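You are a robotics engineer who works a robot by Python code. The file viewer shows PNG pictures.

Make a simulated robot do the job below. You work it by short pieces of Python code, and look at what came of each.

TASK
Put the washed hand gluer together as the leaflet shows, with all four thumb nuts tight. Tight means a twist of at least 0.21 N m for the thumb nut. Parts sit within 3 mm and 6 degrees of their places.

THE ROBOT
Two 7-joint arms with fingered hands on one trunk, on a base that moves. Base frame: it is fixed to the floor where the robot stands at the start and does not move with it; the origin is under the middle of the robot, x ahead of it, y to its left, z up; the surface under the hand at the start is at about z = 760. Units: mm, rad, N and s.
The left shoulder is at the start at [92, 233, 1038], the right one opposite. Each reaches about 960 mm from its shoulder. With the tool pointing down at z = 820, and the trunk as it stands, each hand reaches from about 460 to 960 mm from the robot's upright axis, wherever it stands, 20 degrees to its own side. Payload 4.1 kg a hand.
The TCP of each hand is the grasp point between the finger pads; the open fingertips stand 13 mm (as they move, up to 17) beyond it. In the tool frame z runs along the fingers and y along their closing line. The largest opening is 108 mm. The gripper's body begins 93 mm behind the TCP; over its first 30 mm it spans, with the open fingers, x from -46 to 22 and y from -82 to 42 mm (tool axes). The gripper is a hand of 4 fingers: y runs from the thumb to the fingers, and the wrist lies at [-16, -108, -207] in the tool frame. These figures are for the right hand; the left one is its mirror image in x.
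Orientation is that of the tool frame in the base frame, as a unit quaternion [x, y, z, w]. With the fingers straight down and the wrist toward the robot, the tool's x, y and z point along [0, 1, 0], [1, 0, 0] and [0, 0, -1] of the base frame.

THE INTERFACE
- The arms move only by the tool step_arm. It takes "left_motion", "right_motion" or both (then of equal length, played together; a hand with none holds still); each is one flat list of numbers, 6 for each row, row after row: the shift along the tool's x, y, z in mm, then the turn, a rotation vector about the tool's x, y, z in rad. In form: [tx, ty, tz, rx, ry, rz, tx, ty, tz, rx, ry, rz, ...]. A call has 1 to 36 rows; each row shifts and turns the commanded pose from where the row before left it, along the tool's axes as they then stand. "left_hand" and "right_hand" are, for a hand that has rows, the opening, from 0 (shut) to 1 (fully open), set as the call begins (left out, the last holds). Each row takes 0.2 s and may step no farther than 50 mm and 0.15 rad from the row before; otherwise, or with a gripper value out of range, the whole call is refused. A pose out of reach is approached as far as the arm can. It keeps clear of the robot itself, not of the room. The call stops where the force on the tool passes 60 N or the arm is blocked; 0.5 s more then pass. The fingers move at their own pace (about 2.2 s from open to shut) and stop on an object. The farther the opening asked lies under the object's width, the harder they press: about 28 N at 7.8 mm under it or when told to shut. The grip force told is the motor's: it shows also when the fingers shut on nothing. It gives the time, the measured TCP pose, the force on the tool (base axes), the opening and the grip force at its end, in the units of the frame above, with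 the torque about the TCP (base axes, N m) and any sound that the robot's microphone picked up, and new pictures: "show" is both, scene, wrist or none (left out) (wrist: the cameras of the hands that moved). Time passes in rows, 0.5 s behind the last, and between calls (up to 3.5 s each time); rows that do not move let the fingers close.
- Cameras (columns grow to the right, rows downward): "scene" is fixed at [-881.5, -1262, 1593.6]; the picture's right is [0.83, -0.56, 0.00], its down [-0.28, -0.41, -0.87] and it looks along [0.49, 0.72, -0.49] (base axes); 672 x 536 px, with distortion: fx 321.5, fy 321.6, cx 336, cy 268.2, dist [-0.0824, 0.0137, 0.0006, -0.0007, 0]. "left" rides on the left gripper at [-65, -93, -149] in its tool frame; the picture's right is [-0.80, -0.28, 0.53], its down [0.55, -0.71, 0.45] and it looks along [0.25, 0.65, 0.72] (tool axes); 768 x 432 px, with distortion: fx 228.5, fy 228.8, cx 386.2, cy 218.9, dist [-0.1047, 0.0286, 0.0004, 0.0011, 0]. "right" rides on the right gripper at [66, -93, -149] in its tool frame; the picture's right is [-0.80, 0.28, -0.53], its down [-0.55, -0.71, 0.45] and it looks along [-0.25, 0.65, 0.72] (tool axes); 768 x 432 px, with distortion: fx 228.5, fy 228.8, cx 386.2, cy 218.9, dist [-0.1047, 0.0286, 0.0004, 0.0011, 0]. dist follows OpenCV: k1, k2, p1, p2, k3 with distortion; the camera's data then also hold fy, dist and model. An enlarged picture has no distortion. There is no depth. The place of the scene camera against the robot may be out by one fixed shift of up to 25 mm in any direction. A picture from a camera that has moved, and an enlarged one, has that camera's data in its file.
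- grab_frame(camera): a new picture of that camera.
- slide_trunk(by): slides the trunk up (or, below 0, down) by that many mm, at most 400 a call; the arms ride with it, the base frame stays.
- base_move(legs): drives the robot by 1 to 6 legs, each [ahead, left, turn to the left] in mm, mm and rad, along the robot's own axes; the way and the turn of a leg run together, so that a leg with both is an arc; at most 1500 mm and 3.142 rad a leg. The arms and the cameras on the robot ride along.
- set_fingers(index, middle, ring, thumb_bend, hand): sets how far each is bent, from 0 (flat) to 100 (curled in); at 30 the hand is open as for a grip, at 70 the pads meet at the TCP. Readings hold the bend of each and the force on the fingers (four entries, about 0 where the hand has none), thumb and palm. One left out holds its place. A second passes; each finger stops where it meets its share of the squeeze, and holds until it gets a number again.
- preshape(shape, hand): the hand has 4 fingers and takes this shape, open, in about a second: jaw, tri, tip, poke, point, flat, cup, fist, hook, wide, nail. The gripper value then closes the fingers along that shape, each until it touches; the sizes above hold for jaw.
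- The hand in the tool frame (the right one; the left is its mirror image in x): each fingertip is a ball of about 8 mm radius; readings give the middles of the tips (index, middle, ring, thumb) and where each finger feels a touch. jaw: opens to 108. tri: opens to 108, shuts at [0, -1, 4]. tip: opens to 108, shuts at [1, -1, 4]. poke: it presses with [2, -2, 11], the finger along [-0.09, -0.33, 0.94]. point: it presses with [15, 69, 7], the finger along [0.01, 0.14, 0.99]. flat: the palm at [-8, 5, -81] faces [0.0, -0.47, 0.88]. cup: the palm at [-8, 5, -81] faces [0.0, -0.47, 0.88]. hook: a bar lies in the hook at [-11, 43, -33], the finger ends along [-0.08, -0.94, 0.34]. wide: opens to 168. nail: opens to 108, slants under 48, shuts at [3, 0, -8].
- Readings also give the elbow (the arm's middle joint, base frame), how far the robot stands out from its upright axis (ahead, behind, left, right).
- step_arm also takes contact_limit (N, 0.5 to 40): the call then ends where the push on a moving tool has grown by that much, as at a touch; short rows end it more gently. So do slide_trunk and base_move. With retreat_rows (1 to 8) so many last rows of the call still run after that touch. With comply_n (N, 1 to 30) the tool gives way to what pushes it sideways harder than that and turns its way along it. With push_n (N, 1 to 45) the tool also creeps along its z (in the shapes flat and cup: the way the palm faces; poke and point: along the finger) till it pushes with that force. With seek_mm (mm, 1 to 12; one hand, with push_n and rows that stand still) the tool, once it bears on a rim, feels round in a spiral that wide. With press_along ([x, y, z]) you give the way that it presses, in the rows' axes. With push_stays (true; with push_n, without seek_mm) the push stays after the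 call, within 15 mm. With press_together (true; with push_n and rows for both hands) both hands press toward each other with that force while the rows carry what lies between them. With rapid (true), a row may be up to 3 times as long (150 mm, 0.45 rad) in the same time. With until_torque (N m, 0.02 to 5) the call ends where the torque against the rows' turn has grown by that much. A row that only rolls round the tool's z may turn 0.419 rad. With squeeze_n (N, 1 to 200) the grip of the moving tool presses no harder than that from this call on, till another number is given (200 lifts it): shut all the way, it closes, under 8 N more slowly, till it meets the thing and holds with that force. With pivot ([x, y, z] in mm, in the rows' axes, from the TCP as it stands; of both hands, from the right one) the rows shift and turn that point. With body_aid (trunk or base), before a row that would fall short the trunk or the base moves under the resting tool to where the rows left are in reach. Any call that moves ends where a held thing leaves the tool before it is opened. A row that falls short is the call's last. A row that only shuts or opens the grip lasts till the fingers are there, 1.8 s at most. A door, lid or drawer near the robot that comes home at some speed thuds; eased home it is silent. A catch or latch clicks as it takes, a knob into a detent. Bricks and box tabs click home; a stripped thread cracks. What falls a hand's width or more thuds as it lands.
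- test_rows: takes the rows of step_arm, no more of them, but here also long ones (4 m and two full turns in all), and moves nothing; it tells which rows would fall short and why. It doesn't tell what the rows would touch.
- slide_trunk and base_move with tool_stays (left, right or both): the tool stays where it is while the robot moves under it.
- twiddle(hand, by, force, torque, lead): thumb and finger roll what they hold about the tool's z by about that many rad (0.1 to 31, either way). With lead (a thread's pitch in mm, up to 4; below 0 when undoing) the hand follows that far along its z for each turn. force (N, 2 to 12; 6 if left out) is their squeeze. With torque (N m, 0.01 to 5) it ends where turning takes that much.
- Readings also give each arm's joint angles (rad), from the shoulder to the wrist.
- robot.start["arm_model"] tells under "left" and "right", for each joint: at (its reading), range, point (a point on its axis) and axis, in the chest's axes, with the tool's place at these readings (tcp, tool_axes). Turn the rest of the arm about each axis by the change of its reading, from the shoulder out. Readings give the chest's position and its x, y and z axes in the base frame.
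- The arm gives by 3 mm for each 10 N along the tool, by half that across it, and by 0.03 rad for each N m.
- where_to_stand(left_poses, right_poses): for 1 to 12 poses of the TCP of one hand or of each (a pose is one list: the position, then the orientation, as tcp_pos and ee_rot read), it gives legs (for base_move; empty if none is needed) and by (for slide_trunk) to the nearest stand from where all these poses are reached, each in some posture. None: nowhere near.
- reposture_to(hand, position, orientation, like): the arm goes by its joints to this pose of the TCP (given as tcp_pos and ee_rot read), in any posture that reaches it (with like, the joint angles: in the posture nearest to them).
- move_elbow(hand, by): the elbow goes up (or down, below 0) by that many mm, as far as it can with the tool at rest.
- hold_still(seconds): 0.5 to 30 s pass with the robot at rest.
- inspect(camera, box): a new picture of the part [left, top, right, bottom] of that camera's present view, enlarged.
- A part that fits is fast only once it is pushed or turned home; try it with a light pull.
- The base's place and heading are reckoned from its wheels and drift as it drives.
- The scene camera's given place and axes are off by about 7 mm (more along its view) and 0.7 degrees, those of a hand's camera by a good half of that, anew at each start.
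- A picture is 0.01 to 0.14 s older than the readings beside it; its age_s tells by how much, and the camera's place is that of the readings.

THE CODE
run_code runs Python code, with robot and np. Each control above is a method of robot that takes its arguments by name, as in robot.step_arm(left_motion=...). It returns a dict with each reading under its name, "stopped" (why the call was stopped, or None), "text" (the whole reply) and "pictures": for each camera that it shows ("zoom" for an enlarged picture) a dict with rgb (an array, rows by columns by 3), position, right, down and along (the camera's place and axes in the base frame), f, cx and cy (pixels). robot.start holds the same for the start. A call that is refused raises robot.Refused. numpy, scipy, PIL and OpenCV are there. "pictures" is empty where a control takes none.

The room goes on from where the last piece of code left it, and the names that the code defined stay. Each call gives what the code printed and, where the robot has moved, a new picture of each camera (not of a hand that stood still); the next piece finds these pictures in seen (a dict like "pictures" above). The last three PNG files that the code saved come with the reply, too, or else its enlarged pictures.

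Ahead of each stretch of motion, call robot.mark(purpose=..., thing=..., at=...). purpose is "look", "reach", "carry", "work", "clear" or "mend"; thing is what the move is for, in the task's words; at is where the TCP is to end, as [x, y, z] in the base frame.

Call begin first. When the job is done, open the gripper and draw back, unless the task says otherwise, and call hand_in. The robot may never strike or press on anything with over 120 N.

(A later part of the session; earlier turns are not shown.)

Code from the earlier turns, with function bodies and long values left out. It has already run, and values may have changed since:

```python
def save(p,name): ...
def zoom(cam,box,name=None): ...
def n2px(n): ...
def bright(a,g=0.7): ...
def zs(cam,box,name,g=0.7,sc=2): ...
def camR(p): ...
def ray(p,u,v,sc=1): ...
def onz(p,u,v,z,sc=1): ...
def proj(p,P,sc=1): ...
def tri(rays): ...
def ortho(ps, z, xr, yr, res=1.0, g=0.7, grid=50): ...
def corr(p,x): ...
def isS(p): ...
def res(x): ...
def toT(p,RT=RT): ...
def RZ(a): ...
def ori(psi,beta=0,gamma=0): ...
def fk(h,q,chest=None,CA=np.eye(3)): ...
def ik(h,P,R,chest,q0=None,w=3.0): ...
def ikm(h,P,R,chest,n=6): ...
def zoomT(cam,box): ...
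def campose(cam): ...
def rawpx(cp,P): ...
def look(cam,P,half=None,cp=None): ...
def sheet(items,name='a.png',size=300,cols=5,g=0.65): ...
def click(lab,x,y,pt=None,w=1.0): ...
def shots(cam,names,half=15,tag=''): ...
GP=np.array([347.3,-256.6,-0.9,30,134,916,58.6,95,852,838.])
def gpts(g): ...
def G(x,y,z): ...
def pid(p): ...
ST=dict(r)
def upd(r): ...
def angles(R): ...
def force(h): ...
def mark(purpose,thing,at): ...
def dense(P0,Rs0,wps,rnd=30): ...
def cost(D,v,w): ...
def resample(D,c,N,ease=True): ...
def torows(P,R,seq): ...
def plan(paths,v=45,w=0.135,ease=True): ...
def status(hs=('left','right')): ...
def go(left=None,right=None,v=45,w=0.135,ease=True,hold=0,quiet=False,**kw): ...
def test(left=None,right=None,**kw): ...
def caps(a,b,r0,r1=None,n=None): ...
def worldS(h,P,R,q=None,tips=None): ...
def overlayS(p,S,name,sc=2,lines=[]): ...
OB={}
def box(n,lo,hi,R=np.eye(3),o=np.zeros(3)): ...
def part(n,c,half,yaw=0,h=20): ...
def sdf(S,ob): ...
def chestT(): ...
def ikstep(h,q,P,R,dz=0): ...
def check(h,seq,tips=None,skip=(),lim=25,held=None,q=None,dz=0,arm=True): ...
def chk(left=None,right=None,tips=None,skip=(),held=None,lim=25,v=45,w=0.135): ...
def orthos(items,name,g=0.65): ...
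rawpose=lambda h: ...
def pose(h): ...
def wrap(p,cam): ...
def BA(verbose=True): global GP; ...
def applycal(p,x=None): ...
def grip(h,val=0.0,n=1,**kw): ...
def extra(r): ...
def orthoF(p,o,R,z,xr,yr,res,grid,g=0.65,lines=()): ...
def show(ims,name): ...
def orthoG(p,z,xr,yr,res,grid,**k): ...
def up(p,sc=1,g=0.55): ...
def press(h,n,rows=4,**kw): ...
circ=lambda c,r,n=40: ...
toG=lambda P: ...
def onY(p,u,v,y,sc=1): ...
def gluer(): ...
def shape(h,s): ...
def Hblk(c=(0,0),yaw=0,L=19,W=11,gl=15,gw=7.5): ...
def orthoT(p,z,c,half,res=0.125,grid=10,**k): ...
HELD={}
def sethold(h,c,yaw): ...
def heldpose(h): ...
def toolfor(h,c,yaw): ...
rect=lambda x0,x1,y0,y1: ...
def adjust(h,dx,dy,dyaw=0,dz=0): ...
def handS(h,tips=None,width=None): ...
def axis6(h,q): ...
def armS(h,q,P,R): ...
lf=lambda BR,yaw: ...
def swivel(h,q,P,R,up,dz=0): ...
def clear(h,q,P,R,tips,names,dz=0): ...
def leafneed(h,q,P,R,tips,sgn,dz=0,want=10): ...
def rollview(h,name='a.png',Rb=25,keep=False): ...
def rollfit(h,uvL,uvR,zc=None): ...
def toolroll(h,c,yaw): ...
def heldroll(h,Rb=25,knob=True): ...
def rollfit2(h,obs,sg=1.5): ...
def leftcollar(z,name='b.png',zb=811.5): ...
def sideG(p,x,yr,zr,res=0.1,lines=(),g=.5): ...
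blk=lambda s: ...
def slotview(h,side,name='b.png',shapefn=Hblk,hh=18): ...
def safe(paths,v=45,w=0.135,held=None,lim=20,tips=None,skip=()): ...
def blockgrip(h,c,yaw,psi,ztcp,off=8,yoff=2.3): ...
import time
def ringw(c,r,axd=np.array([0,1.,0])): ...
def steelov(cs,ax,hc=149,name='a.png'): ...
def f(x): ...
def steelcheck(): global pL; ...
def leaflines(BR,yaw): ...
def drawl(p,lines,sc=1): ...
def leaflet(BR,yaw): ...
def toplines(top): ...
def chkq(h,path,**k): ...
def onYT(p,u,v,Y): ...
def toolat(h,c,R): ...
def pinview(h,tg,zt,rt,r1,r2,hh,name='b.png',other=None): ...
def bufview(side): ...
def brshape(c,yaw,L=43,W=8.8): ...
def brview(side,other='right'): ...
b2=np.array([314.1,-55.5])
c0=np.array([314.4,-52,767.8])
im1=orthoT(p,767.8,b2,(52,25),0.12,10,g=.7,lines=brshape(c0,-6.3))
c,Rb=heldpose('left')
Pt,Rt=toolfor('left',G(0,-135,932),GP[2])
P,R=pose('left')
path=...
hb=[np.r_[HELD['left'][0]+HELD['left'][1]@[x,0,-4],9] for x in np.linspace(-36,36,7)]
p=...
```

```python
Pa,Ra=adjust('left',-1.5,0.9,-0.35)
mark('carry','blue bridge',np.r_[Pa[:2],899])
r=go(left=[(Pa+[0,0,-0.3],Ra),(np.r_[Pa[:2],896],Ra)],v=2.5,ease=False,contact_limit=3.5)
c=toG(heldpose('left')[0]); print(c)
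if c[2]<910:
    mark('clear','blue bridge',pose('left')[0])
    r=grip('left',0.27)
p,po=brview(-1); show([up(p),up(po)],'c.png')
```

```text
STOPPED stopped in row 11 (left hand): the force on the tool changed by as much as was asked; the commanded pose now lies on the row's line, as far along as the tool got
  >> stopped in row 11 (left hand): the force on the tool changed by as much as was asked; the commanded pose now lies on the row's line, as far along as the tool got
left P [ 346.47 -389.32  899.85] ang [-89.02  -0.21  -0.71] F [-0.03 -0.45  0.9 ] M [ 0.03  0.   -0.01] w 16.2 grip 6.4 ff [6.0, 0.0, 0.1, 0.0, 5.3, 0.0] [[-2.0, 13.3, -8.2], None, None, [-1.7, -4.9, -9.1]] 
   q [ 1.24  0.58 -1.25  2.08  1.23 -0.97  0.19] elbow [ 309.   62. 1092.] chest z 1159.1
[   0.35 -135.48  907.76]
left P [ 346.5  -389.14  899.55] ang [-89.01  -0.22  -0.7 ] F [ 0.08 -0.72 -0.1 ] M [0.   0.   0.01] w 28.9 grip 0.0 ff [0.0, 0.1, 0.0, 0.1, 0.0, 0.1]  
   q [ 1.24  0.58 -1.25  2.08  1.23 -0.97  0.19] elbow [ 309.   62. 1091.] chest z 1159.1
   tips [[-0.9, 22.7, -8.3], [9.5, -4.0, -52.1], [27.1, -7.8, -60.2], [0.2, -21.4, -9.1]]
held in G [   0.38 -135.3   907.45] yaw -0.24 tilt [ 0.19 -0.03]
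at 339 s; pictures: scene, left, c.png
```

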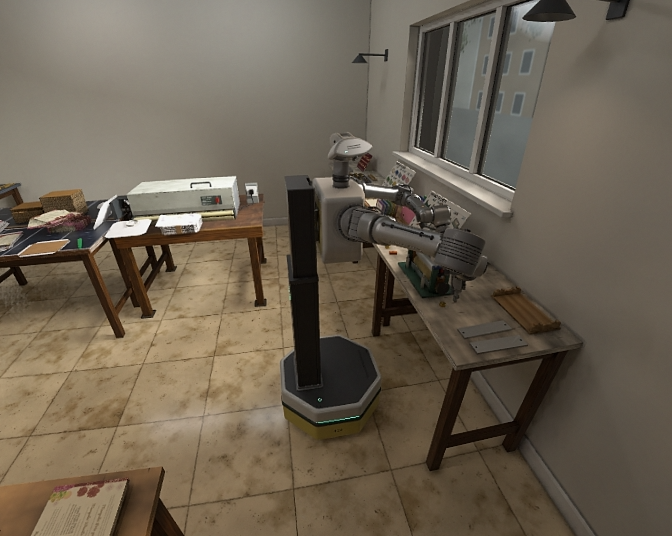

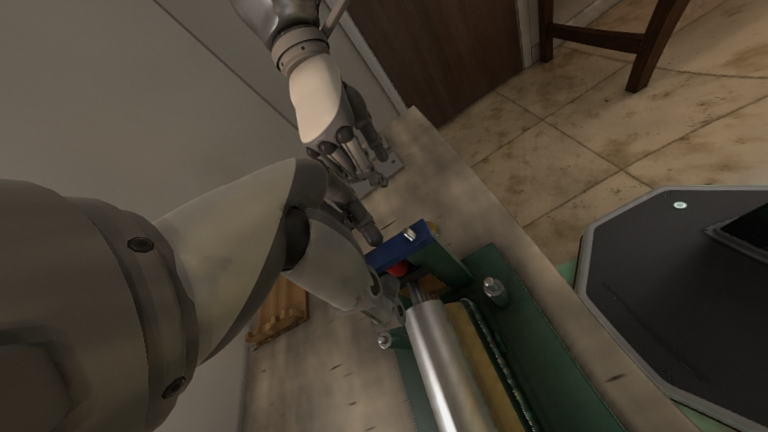

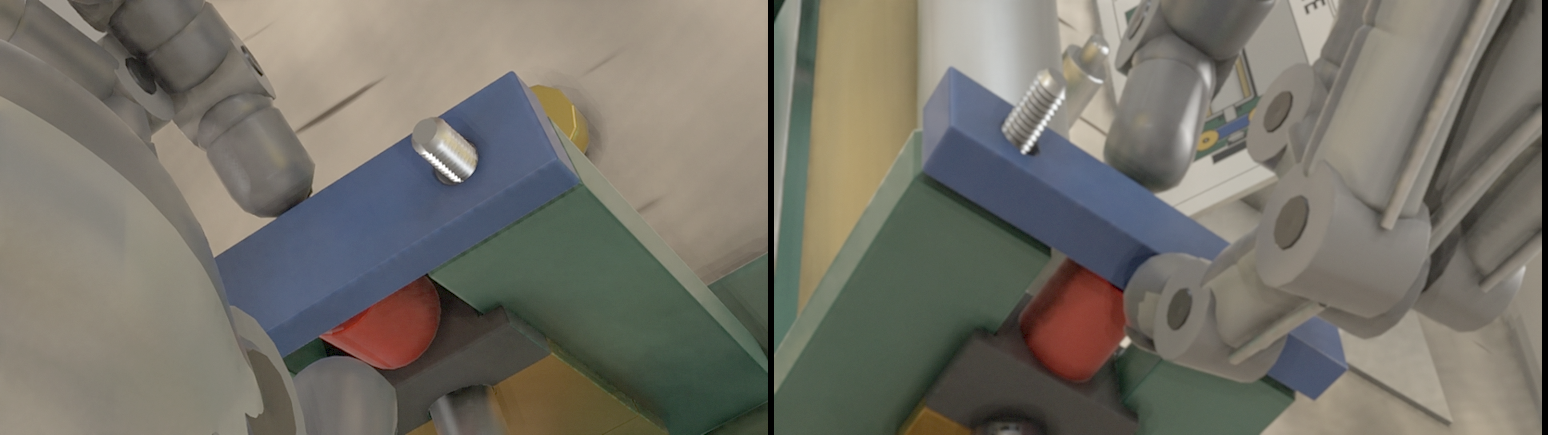

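```python
HELD.pop('left',None)
box('bridgeR',(-43,-135-9,898),(43,-135+9,906.5),RZ(GP[2]),G(0,0,0)*[1,1,0])
p=look('right',np.array([325.9,-483.8,768]),half=40); show([orthoT(p,772.6,(326,-484),22,0.1,5,lines=[circ((325.9,-483.8),13.8),circ((325.9,-483.8),3.6)])],'a.png')
n2=np.array([424.9,11.7]); n4=np.array([325.9,-483.8])
P,R=pose('left')
pl=[(P+[0,0,50],R,22),(np.r_[375,-110,955],ori(-88),60),(np.r_[n2,850],ori(-85),30),(np.r_[n2,785],ori(-85))]
tipR_=[[0.7,28,4.3],[-9.5,-4,-51],[-27,-7,-60],[-2,-28,2.8]]
for psi in(70,40,10):
    print(psi,chkq('right',[(np.r_[n4+[0,-15],815],ori(psi),20),(np.r_[n4,774.5],ori(psi))],tips=tipR_,lim=25,skip=('table','nut4')))
print(OB['knob'])
safe({'left':pl},lim=25)
```

```text
70 right rows 5 ik err 0.4 end q [ 1.04  1.31 -1.66  2.28  0.93 -0.43  0.2 ]     near: {'other arm': (28, 2), 'knob': (-3.3, 4, (4, 41, -39)), 'colgR': (16.7, 4, (4, 41, -39))} 
40 right rows 7 ik err 0.3 end q [ 0.77  1.28 -1.48  2.35  0.32 -0.73  1.02]     near: {'other arm': (31, 4), 'knob': (6.8, 6, (4, 41, -39))} 
10 right rows 11 ik err 0.4 end q [ 0.71  1.16 -1.45  2.41  0.15 -1.21  1.53]     near: {'other arm': (40, 9), 'knob': (23.0, 10, (7, 27, -72))} 
(array([ 344.17, -427.51,  815.  ]), array([28., 10., 28.]), array([[ 1.,  0.,  0.],
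       [-0.,  1., -0.],
       [-0.,  0.,  1.]]))
left rows 14 ik err 0.3 end q [ 0.82  1.21 -1.05  1.83  1.86 -0.92 -0.93] 
   near: {'postFR': (24.3, 0, (-1, 23, -7)), 'studFR': (24.9, 0, (-1, 23, -7)), 'postBR': (22.6, 0, (-1, 23, -7)), 'studBR': (16.7, 0, (10, 14, -22)), 'bufR': (18.6, 0, (-1, 23, -7)), 'bridgeR': (10.1, 0, (-1, 23, -7)), 'studBL': (18.0, 8, (-1, 23, -7)), 'bridgeL': (21.4, 8, (-1, 23, -7)), 'table': (23.3, 13, (-1, 23, -7)), 'nut2': (12.3, 13, (0, -21, -8))}
at 339 s; pictures: scene, a.png
```

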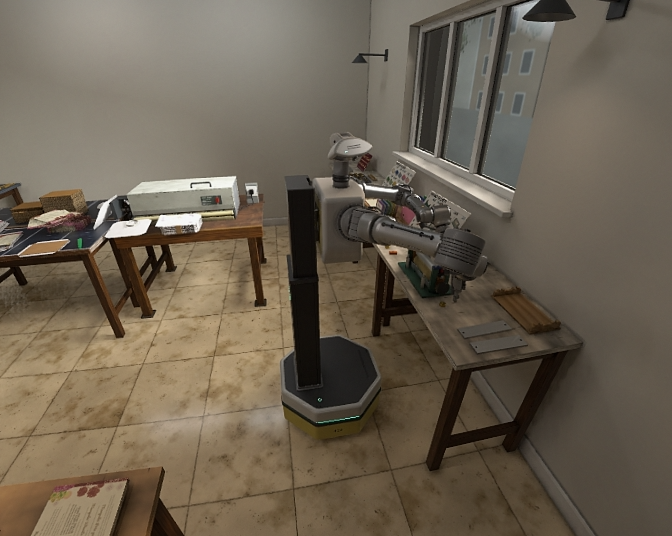

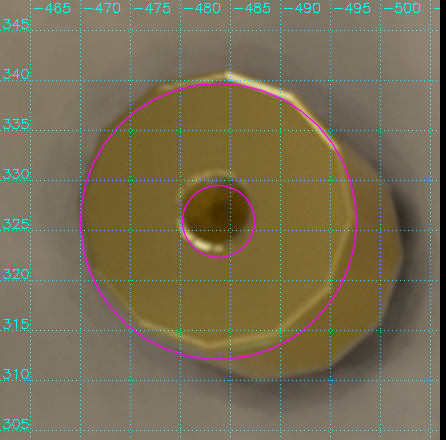

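```python
n4=np.array([326.6,-483.6]); R4=ori(24)
pr=[(np.r_[n4+[0,-20],825],R4,25),(np.r_[n4,792],R4)]
pl=[(P+[0,0,52],R,22),(np.r_[375,-110,962],ori(-88),50),(np.r_[n2,860],ori(-85),30),(np.r_[n2,785],ori(-85))]
print(chkq('right',pr+[(np.r_[n4,774.5],R4)],tips=tipR_,lim=25,skip=('table','nut4')))
rows=plan({'right':pr+[(np.r_[n4,774.5],R4)]})[0]['right']; print(robot.test_rows(right_motion=[float(x) for x in rows[:36].ravel()])['text'][:200])
if safe({'left':pl,'right':pr},lim=15):
    mark('reach','thumb nut',np.r_[n4,792])
    go(left=pl,right=pr,left_hand=0.36,right_hand=0.38)
    pa=look('right',np.r_[n4,768],half=40); pb=look('left',np.r_[n2,768],half=40)
    show([orthoT(pa,772.6,n4,22,0.1,5,lines=[circ(n4,13.8),circ(n4,3.6)]),orthoT(pb,772.6,n2,22,0.1,5,lines=[circ(n2,13.8),circ(n2,3.6)])],'a.png')
    print(ST['left_fingertips'],ST['right_fingertips'])
```

```text
right rows 9 ik err 0.4 end q [ 0.73  1.23 -1.46  2.38  0.19 -0.97  1.32]     near: {'other arm': (33, 7), 'knob': (15.5, 8, (4, 41, -39))} 
every row is in reach
right fingertips at the last pose, as now bent (base frame): [[140.0, -570.0, 770.0], [113.0, -579.0, 826.0], [109.0, -597.0, 834.0], [93.0, -572.0, 771.0]]
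left rows 15 ik err 0.3 end q [ 0.82  1.21 -1.04  1.83  1.85 -0.92 -0.93] 
   near: {'bridgeR': (9.4, 0, (-1, 23, -7)), 'nut2': (12.3, 14, (0, -21, -8))}
right rows 15 ik err 0.1 end q [ 0.74  1.25 -1.42  2.42  0.24 -0.99  1.3 ] 
   near: {'other arm': (30, 13), 'nut4': (7.4, 14, (-1, 23, 6))}
left P [424.93  13.02 786.02] ang [-85.2    0.27  -0.02] F [ 0.47 -0.35 -0.3 ] M [-0.03 -0.04 -0.01] w 38.0 grip 0.0 ff [0.0, 0.1, 0.0, 0.0, 0.1, 0.0]  
   q [ 0.81  1.22 -1.04  1.84  1.85 -0.91 -0.93] elbow [ 140.  282. 1100.] chest z 1162.3
right P [ 326.65 -482.09  790.85] ang [24.34 -0.    0.06] F [ 0.7 -0.9  0.2] M [-0.03 -0.03  0.  ] w 41.3 grip 0.1 ff [0.0, 0.0, 0.0, 0.0, 0.0, 0.0]  
   q [ 0.76  1.25 -1.46  2.41  0.22 -0.99  1.31] elbow [ 114. -849. 1084.] chest z 1162.3
[[-0.4, 27.5, -6.0], [10.6, -3.9, -50.9], [27.1, -7.8, -60.2], [0.8, -27.7, -8.8]] [[-0.4, 28.9, 3.4], [-9.3, -4.0, -51.0], [-27.1, -7.7, -59.9], [-1.6, -29.3, 2.7]]
at 344 s; pictures: scene, right, left, a.png
```

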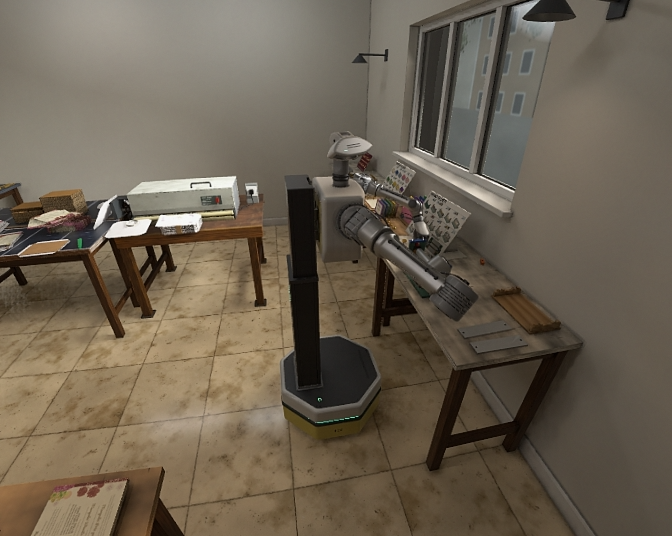

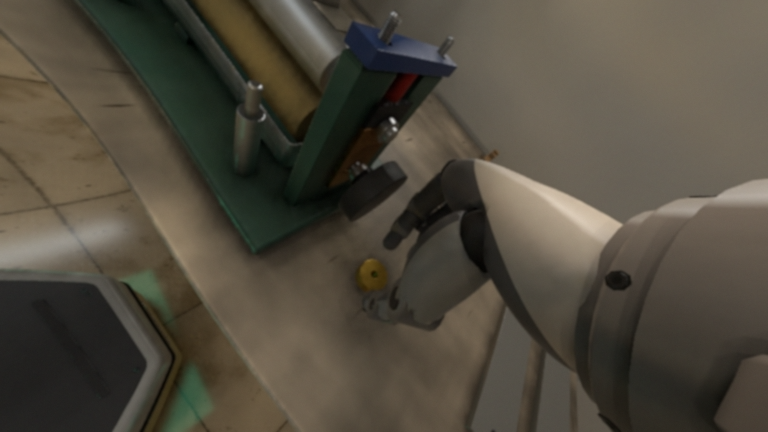

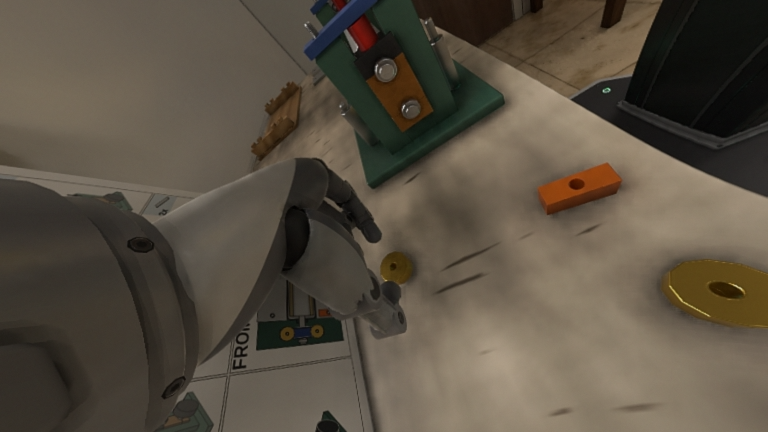

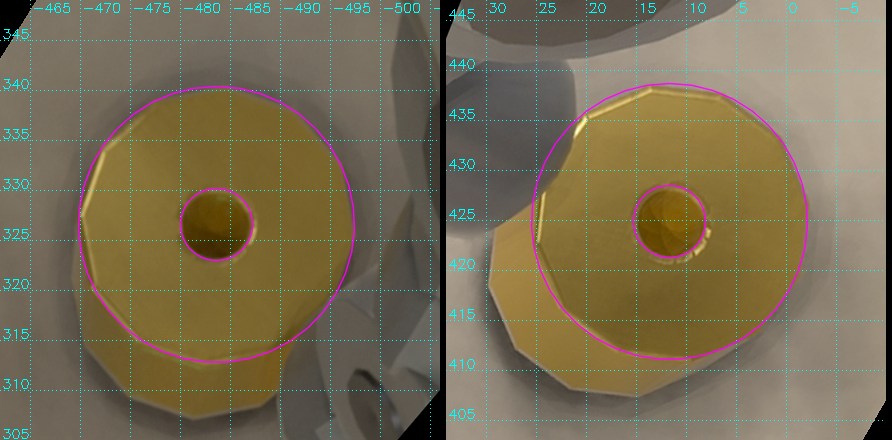

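```python
RL=ori(-85); PL=np.r_[n2,762.3]+RL[:,0]*0.6+RL[:,1]*0.3; PR=np.r_[n4,774.3]+R4[:,0]*0.4+R4[:,1]*0.6
mark('reach','thumb nut',PR)
go(left=[(PL+[0,0,12],RL,4),(PL,RL)],right=[(PR+[0,0,10],R4,4),(PR,R4)],v=7,quiet=True)
r=upd(robot.step_arm(left_motion=[0.]*6,right_motion=[0.]*6,left_hand=0.0,right_hand=0.0,squeeze_n=8)); extra(r); status()
print(ST['left_fingertips'],ST['right_fingertips'])
pa=look('right',np.r_[n4,768],half=40); pb=look('left',np.r_[n2,768],half=40)
show([orthoT(pa,772.6,n4,22,0.1,5,lines=[circ(n4,13.8),circ(n4,3.6)]),orthoT(pb,772.6,n2,22,0.1,5,lines=[circ(n2,13.8),circ(n2,3.6)])],'a.png')
```

```text
left P [425.29  10.66 762.36] ang [-85.15  -0.22   0.08] F [ 0.64 -0.49 -0.1 ] M [ 0.03 -0.02  0.02] w 21.9 grip 7.8 ff [6.7, 0.1, 0.0, 0.0, 6.6, 0.0] [[-1.4, 14.0, -7.9], None, None, [0.2, -13.4, -8.5]] 
   q [ 0.79  1.18 -1.05  1.8   1.83 -0.9  -0.95] elbow [ 141.  273. 1083.] chest z 1162.3
right P [ 326.97 -482.7   773.84] ang [23.79 -0.02  0.09] F [ 0.02 -0.32  0.4 ] M [-0.   -0.02  0.02] w 25.1 grip 7.6 ff [6.8, 0.0, 0.1, 0.1, 6.8, 0.1] [[0.8, 12.0, 3.4], None, None, [-0.6, -14.0, 2.0]] 
   q [ 0.72  1.22 -1.46  2.38  0.19 -0.98  1.32] elbow [ 113. -847. 1076.] chest z 1162.3
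[[-2.2, 18.4, -8.1], [8.6, -4.3, -58.7], [27.5, -6.9, -66.8], [0.3, -19.4, -8.5]] [[0.4, 16.2, 3.6], [-9.4, -4.2, -56.8], [-26.7, -6.9, -66.5], [-0.1, -20.2, 2.2]]
at 347 s; pictures: scene, right, left, a.png
```

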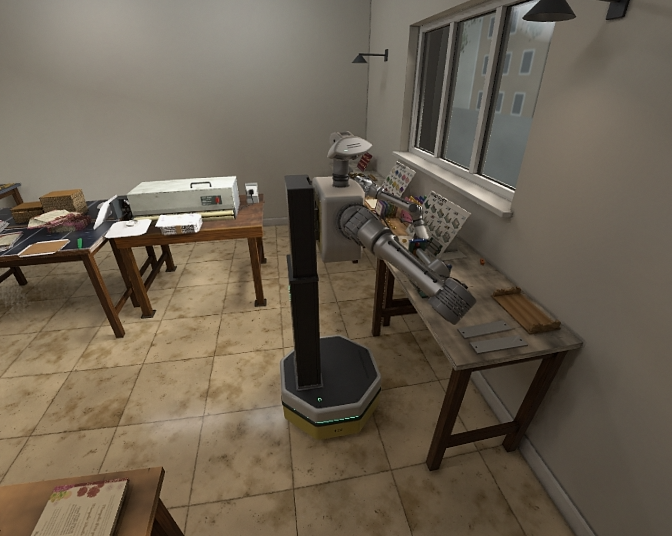

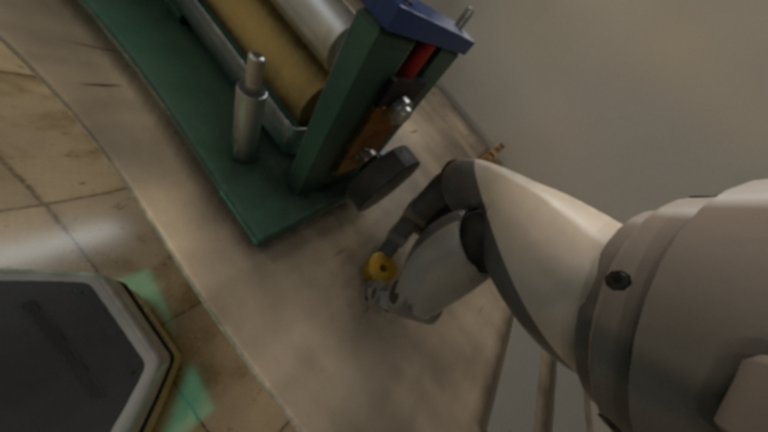

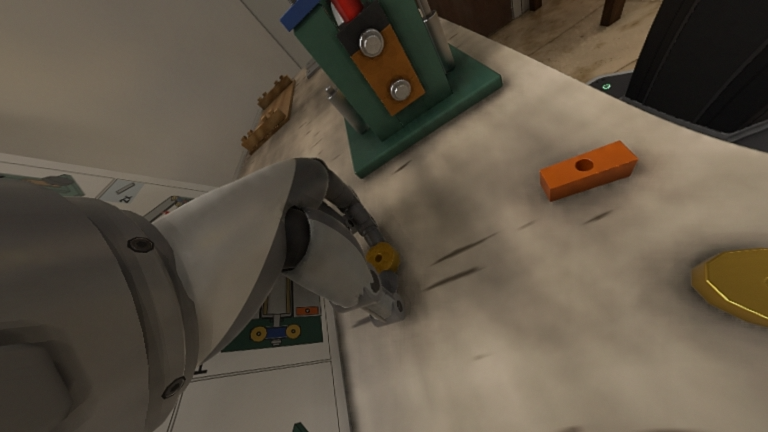

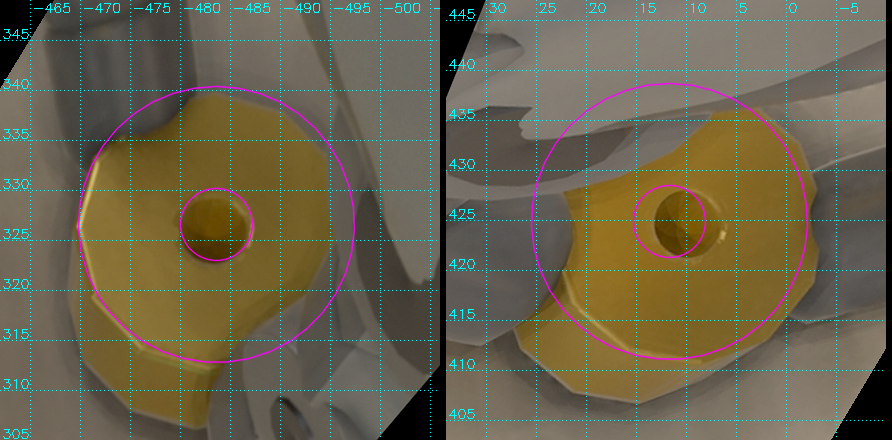

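```python
sethold('right',(326.1,-483.3,772.6),0); sethold('left',(424.7,9.8,772.6),0); OB.pop('nut4',None); OB.pop('nut2',None)
PtR,RtR=toolat('right',G(-30,-135,936),ori(90)); PtL,RtL=toolat('left',G(30,135,936),ori(-90))
P,R=pose('right'); Pl,Rl=pose('left')
pr=[(P+[0,-4,30],R,15),(np.r_[322,-490,900],ori(60),40),(np.r_[PtR[0],PtR[1]-50,960],ori(85),30),(PtR+[0,0,18],RtR,12),(PtR,RtR)]
pl=[(Pl+[0,0,70],Rl,40),(np.r_[PtL[0]+15,PtL[1]+65,948],RtL,40),(PtL+[0,0,18],RtL,12),(PtL,RtL)]
def nutview(h,sx,sy,name='b.png',other=True):
    x,y=30*sx,135*sy; c,Rb=heldpose(h); cg=toG(c); cb=toG(c-Rb[:,2]*9.8); print(h,'held in G',cg,'tilt',np.degrees(Rb[:2,2]))
    p=look(h,G(x-4,y,(cg[2]+905)/2),half=45); xr=(x-18,x+18); yr=(y-18,y+18)
    ims=[orthoG(p,cg[2],xr,yr,0.08,5,g=.8,lines=[circ(cg,13.8),circ(cg,3.6)]),orthoG(p,cb[2],xr,yr,0.08,5,g=.8,lines=[circ(cb,13.8)]),orthoG(p,906.3,xr,yr,0.08,5,g=.7,lines=[circ((x,y),3),rect(-43,43,y-8.8,y+8.8)])]
    if other:
        po=look('left' if h=='right' else 'right',G(x,y,(cg[2]+905)/2),half=40)
        ring=lambda c_,r:[c_+Rb@[r*np.cos(t),r*np.sin(t),0] for t in np.linspace(0,2*np.pi,40)]
        ims.append(drawl(po,[ring(c,13.8),ring(c-Rb[:,2]*9.8,13.8),[G(a,b,918.4) for a,b in circ((x,y),2.4)]],1))
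    else: ims.append(up(p))
    show(ims,name); return p
if safe({'left':pl,'right':pr},v=36,lim=20):
    mark('carry','thumb nut',PtR)
    go(left=pl,right=pr,v=36)
    nutview('right',-1,-1,'b.png'); nutview('left',1,1,'c.png')
```

```text
held at [-0.2  -1.03  1.24]
held at [ -0.7    0.79 -10.24]
left rows 13 ik err 0.5 end q [ 1.04  1.18 -0.99  2.18  1.76 -1.01 -0.45] 
   near: {'table': (9.0, 0, (0, -19, -7)), 'studBL': (12.3, 12, (-2, 18, -7)), 'bridgeL': (18.8, 12, (-2, 18, -7))}
right rows 13 ik err 0.3 end q [ 1.53  1.25 -1.6   2.4   1.68 -0.61 -0.21] 
   near: {'table': (11.8, 0, (0, 16, 5)), 'knob': (18.6, 0, (6, 30, -54)), 'studFR': (11.9, 12, (0, 16, 5)), 'bridgeR': (18.4, 12, (0, 16, 5))}
left P [ 376.92 -121.33  925.61] ang [-89.46  -0.12   0.03] F [-0.24 -0.21  0.1 ] M [-0.03 -0.01 -0.02] w 21.8 grip 8.5 ff [7.1, 0.1, 0.1, 0.0, 7.1, 0.0] [[-2.1, 14.2, -7.9], None, None, [-0.2, -13.0, -8.6]] 
   q [ 1.06  1.2  -1.03  2.2   1.76 -0.97 -0.43] elbow [ 182.  258. 1152.] chest z 1162.7
right P [ 312.8  -393.14  938.47] ang [89.81 -0.19  0.17] F [ 0.4 -0.7 -0.4] M [0.   0.   0.02] w 24.2 grip 8.4 ff [7.1, 0.0, 0.0, 0.1, 7.1, 0.1] [[1.2, 12.1, 4.2], None, None, [-0.6, -14.0, 3.4]] 
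   q [ 1.53  1.26 -1.6   2.42  1.65 -0.61 -0.18] elbow [ 191. -799. 1259.] chest z 1162.7
right held in G [ -31.32 -136.81  937.24] tilt [-0.17  0.08]
left held in G [ 30.69 135.52 935.85] tilt [-0.11  0.05]
at 350 s; pictures: scene, right, left
```

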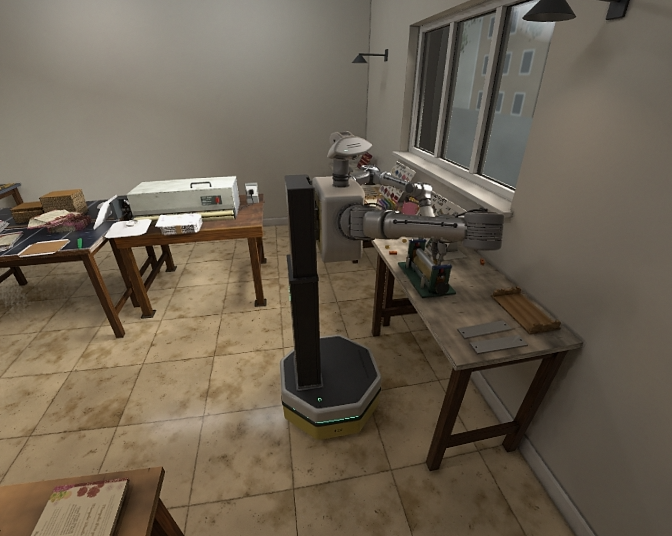

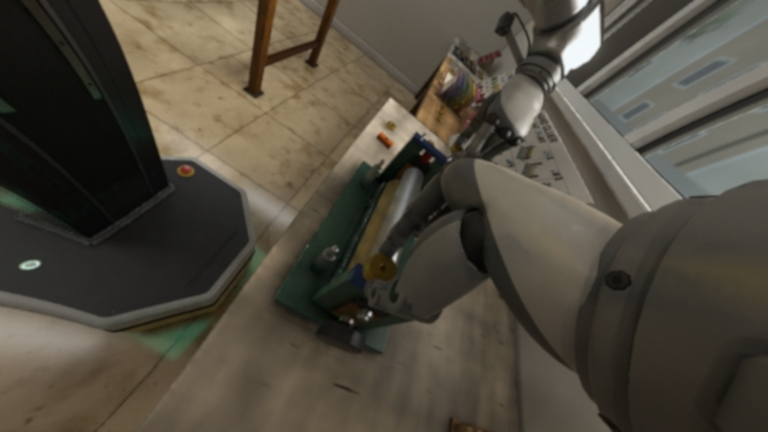

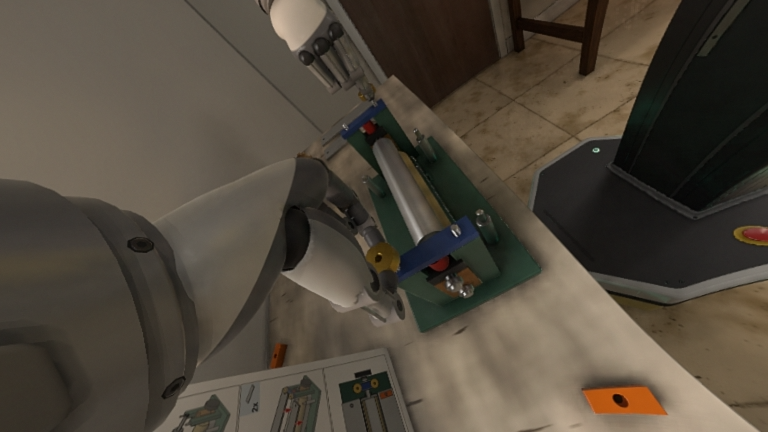

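View /workdir/runs/start0/b.png

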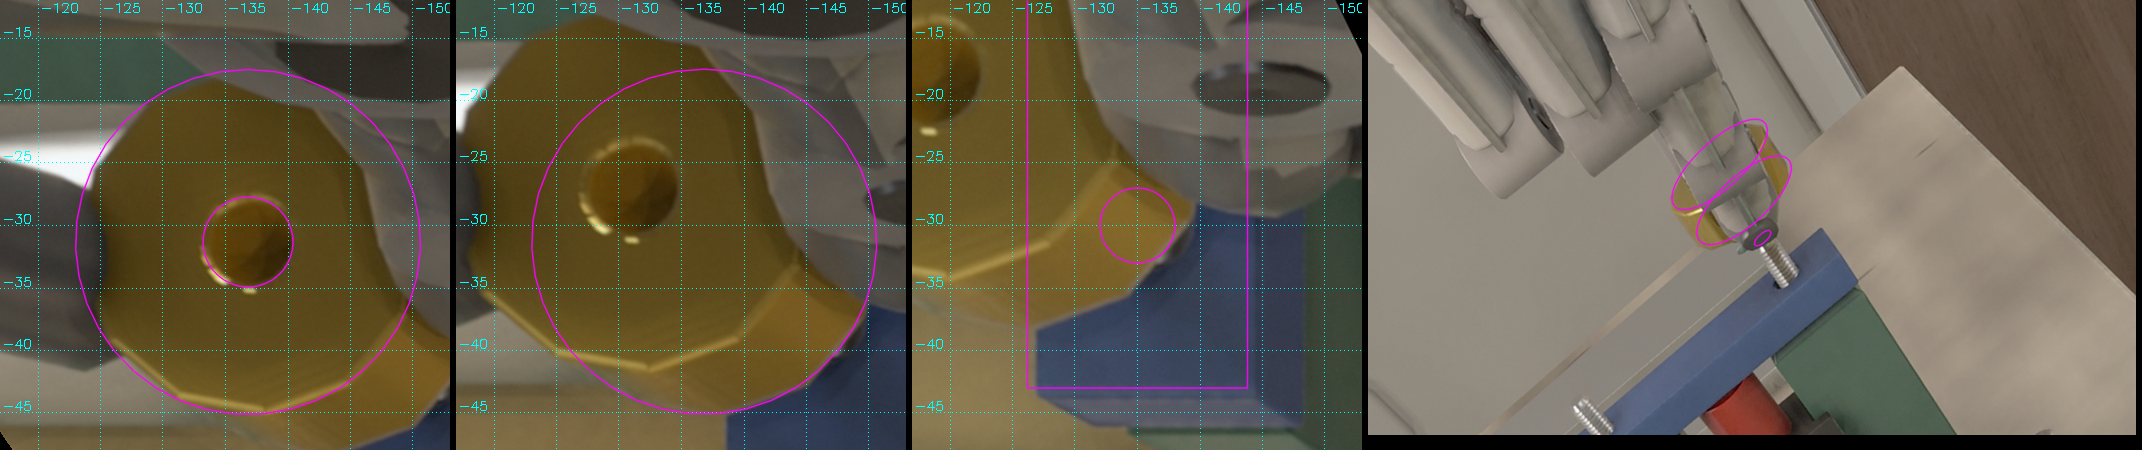

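View /workdir/runs/start0/c.png

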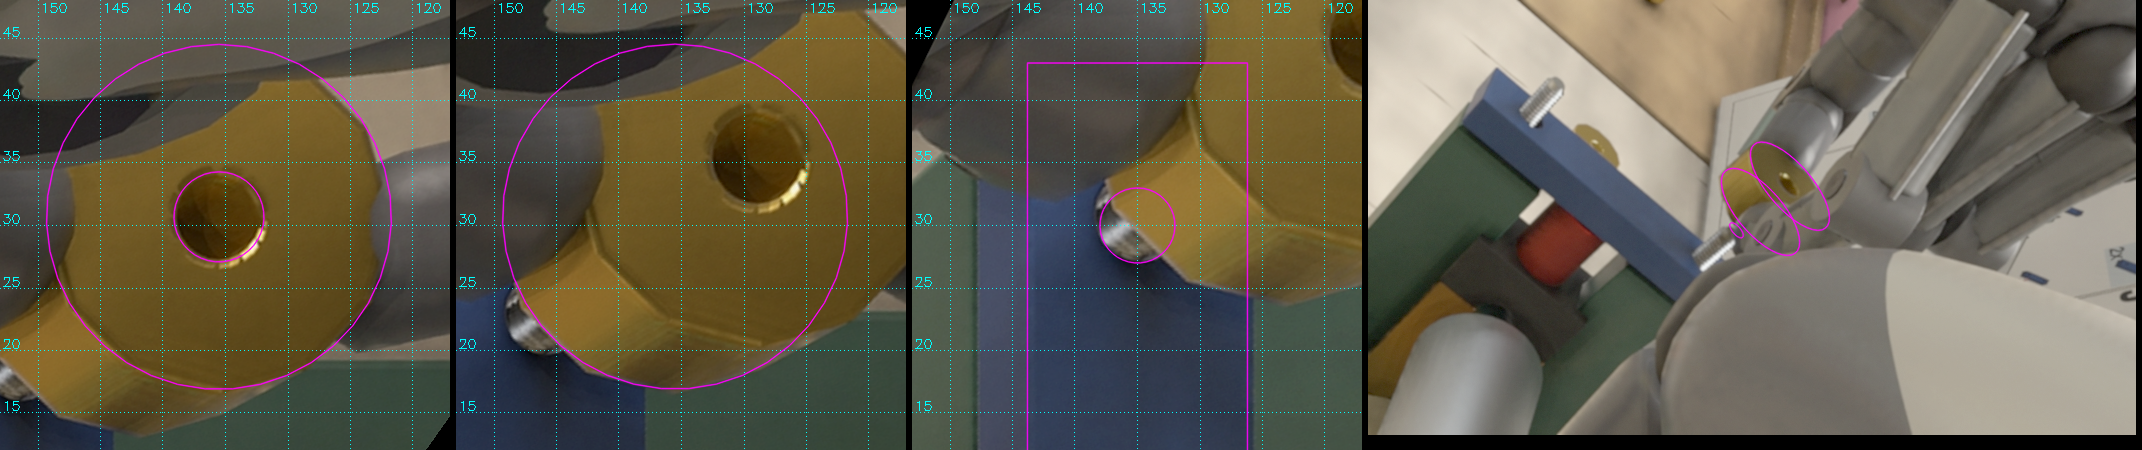

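```python
Pa,Ra=adjust('right',1.0,1.5,0)
mark('carry','thumb nut',Pa-[0,0,8])
r=go(right=[(Pa+[0,0,-1.5],Ra),(Pa+[0,0,-13],Ra)],v=1.6,ease=False,contact_limit=2.5)
nutview('right',-1,-1,'b.png'); print(ST['right_fingertips'])
```

```text
STOPPED stopped in row 9 (right hand): the force on the tool changed by as much as was asked; the commanded pose now lies on the row's line, as far along as the tool got
  >> stopped in row 9 (right hand): the force on the tool changed by as much as was asked; the commanded pose now lies on the row's line, as far along as the tool got
right P [ 314.46 -391.06  926.53] ang [89.78 -0.15  0.13] F [-2.02 -0.62 -0.9 ] M [-0.01 -0.04  0.01] w 24.7 grip 8.2 ff [6.5, 0.0, 0.0, 0.0, 7.6, 0.1] [[1.6, 10.9, 3.5], None, None, [-1.0, -15.3, 2.3]] 
   q [ 1.5   1.24 -1.61  2.42  1.6  -0.6  -0.17] elbow [ 197. -798. 1251.] chest z 1162.7
right held in G [ -29.67 -134.71  925.29] tilt [-0.13  0.04]
[[0.4, 16.2, 3.6], [-9.6, -2.7, -62.7], [-27.2, -4.3, -70.7], [-0.8, -20.4, 2.9]]
at 353 s; pictures: scene, right
```

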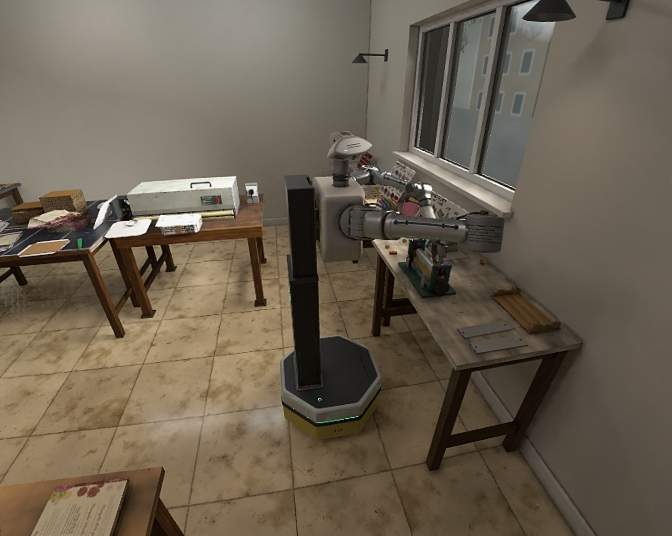

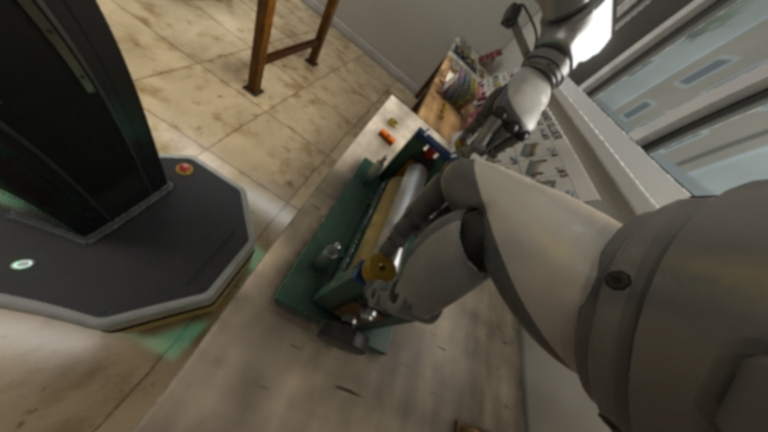

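View /workdir/runs/start0/b.png

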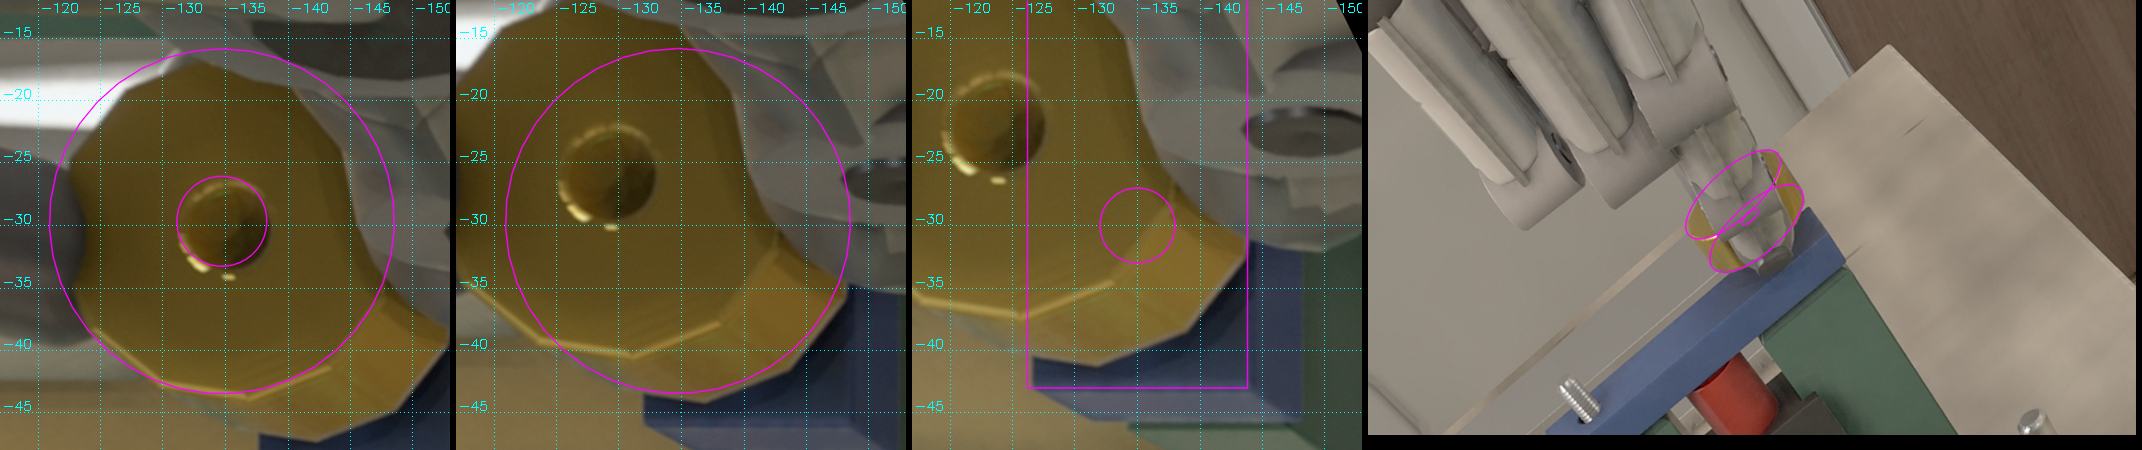

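```python
mark('work','thumb nut',pose('right')[0])
r=press('right',2.5,rows=4)
r=upd(robot.twiddle(hand='right',by=14,force=6,torque=0.1,lead=1.0)); extra(r); status(['right']); print(r['stopped'],ST['right_fingertips'])
print({k:v for k,v in r.items() if not k.startswith(('left_','right_')) and k not in('text','pictures')})
nutview('right',-1,-1,'b.png')
```

```text
right P [ 314.44 -390.96  926.14] ang [89.78 -0.17  0.13] F [-1.06 -1.09  2.2 ] M [-0.01 -0.01  0.01] w 24.4 grip 7.9 ff [5.6, 0.0, 0.1, 0.0, 7.5, 0.0] [[0.9, 10.8, 4.3], None, None, [-1.2, -15.2, 2.9]] 
   q [ 1.5   1.24 -1.61  2.42  1.6  -0.6  -0.16] elbow [ 198. -795. 1252.] chest z 1162.7
  >> fingers rolled: 9.425
  >> strokes: 8
right P [ 314.64 -393.15  924.76] ang [90.02  0.93  0.83] F [0.03 0.45 0.5 ] M [-0.04  0.01  0.  ] w 31.9 grip 0.0 ff [0.1, 0.0, 0.1, 0.0, 0.0, 0.0]  
   q [ 0.94  1.1  -0.89  2.39  1.56 -1.09 -0.17] elbow [ 183. -806. 1101.] chest z 1162.7
None [[0.9, 24.9, 5.4], [-9.9, -3.5, -50.6], [-27.1, -6.5, -59.5], [-2.3, -25.9, 5.0]]
{'stopped': None, 't': 426.0, 'trunk travel left (down, up)': [-670.0, 270.0], 'robot x, y, heading': [-240.6, -201.9, -0.395], 'stands out': [582.0, 289.0, 608.0, 601.0], 'chest position': [-235.2, -204.6, 1162.7], 'chest axes': [[0.9225, -0.386, -0.0038], [0.386, 0.9225, -0.0001], [0.0036, -0.0014, 1.0]], 'fingers rolled': 9.425, 'strokes': 8}
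right held in G [ -29.5  -136.82  923.53] tilt [0.95 0.74]
at 426 s; pictures: scene, right
```

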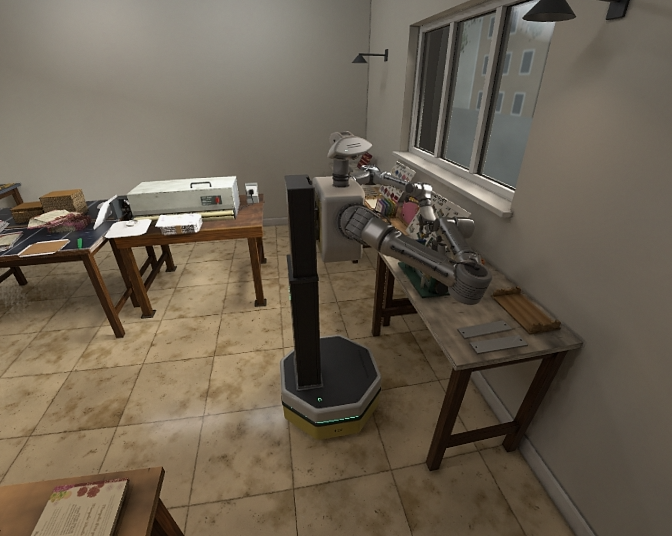

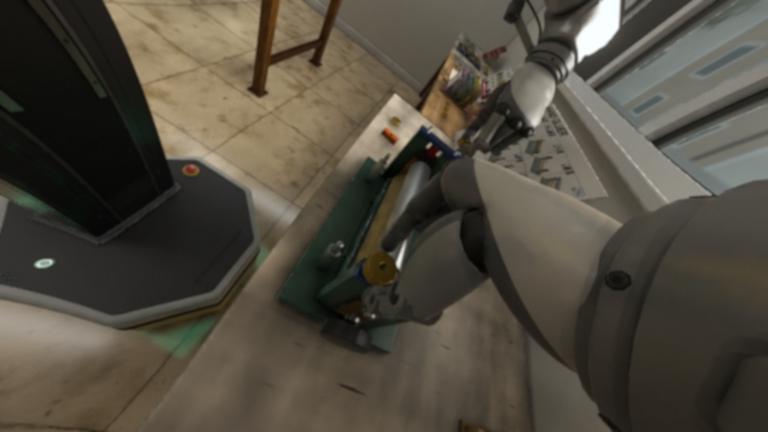

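View /workdir/runs/start0/b.png

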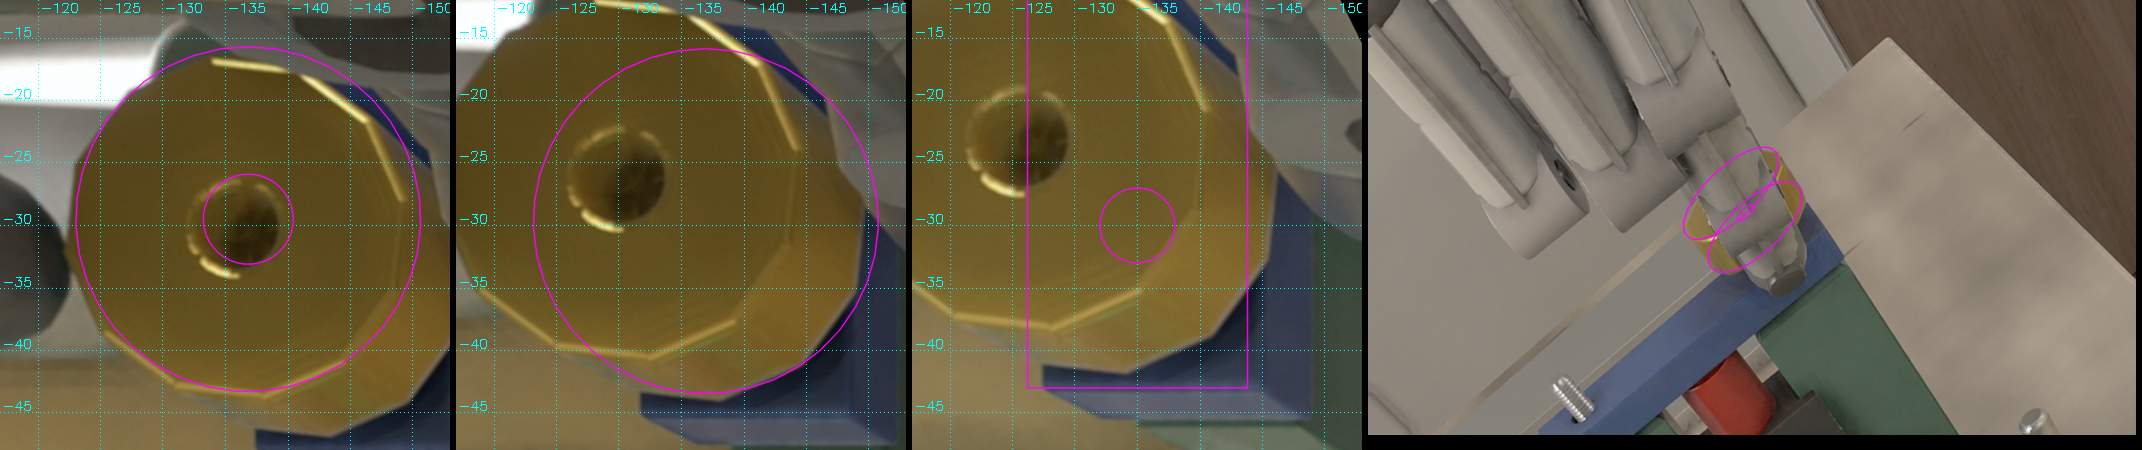

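```python
t0=ST['t']; w0=time.time()
r=upd(robot.twiddle(hand='right',by=6.3,force=5,lead=1.0)); extra(r); status(['right']); print(r['stopped'],ST['right_fingertips'],ST['t']-t0,time.time()-w0)
print(r['text'][:400])
nutview('right',-1,-1,'b.png')
```

```text
>> fingers rolled: 6.283
  >> strokes: 5
right P [ 314.22 -393.78  923.79] ang [90.1   1.33  1.03] F [0.32 0.02 0.2 ] M [-0.   -0.07  0.  ] w 28.1 grip 0.0 ff [0.1, 0.1, 0.1, 0.0, 0.0, 0.1]  
   q [ 0.94  1.1  -0.91  2.38  1.57 -1.07 -0.18] elbow [ 183. -809. 1109.] chest z 1166.3
None [[-0.4, 23.0, 5.4], [-7.8, -3.8, -50.8], [-27.4, -7.8, -60.3], [-0.7, -22.5, 2.1]] 42.60000000000002 42.62315845489502
t: 468.6
left_tcp_pos: [302.1, -256.8, 925.1]
left_ee_rot: [0.982, -0.19, -0.001, -0.001]
left_wrist_force: [-0.1, -0.4, 0.0]
left_mean force: [0.23, 0.24, -0.58]
left_moment: [0.04, 0.01, -0.02]
left_width: 22.2
left_finger_force: 7.7
left_shape: nail
left_bend: [71.0, 100.0, 100.0, 29.0]
left_finger forces: [6.5, 0.0, 0.0, 0.1, 6.6, 0.0]
left_fingertips: [[-1.9, 17.6, -8.0], [8.4, -1.6, -63.0], 
right held in G [ -29.92 -137.46  922.56] tilt [1.35 0.94]
at 469 s; pictures: scene, right
```

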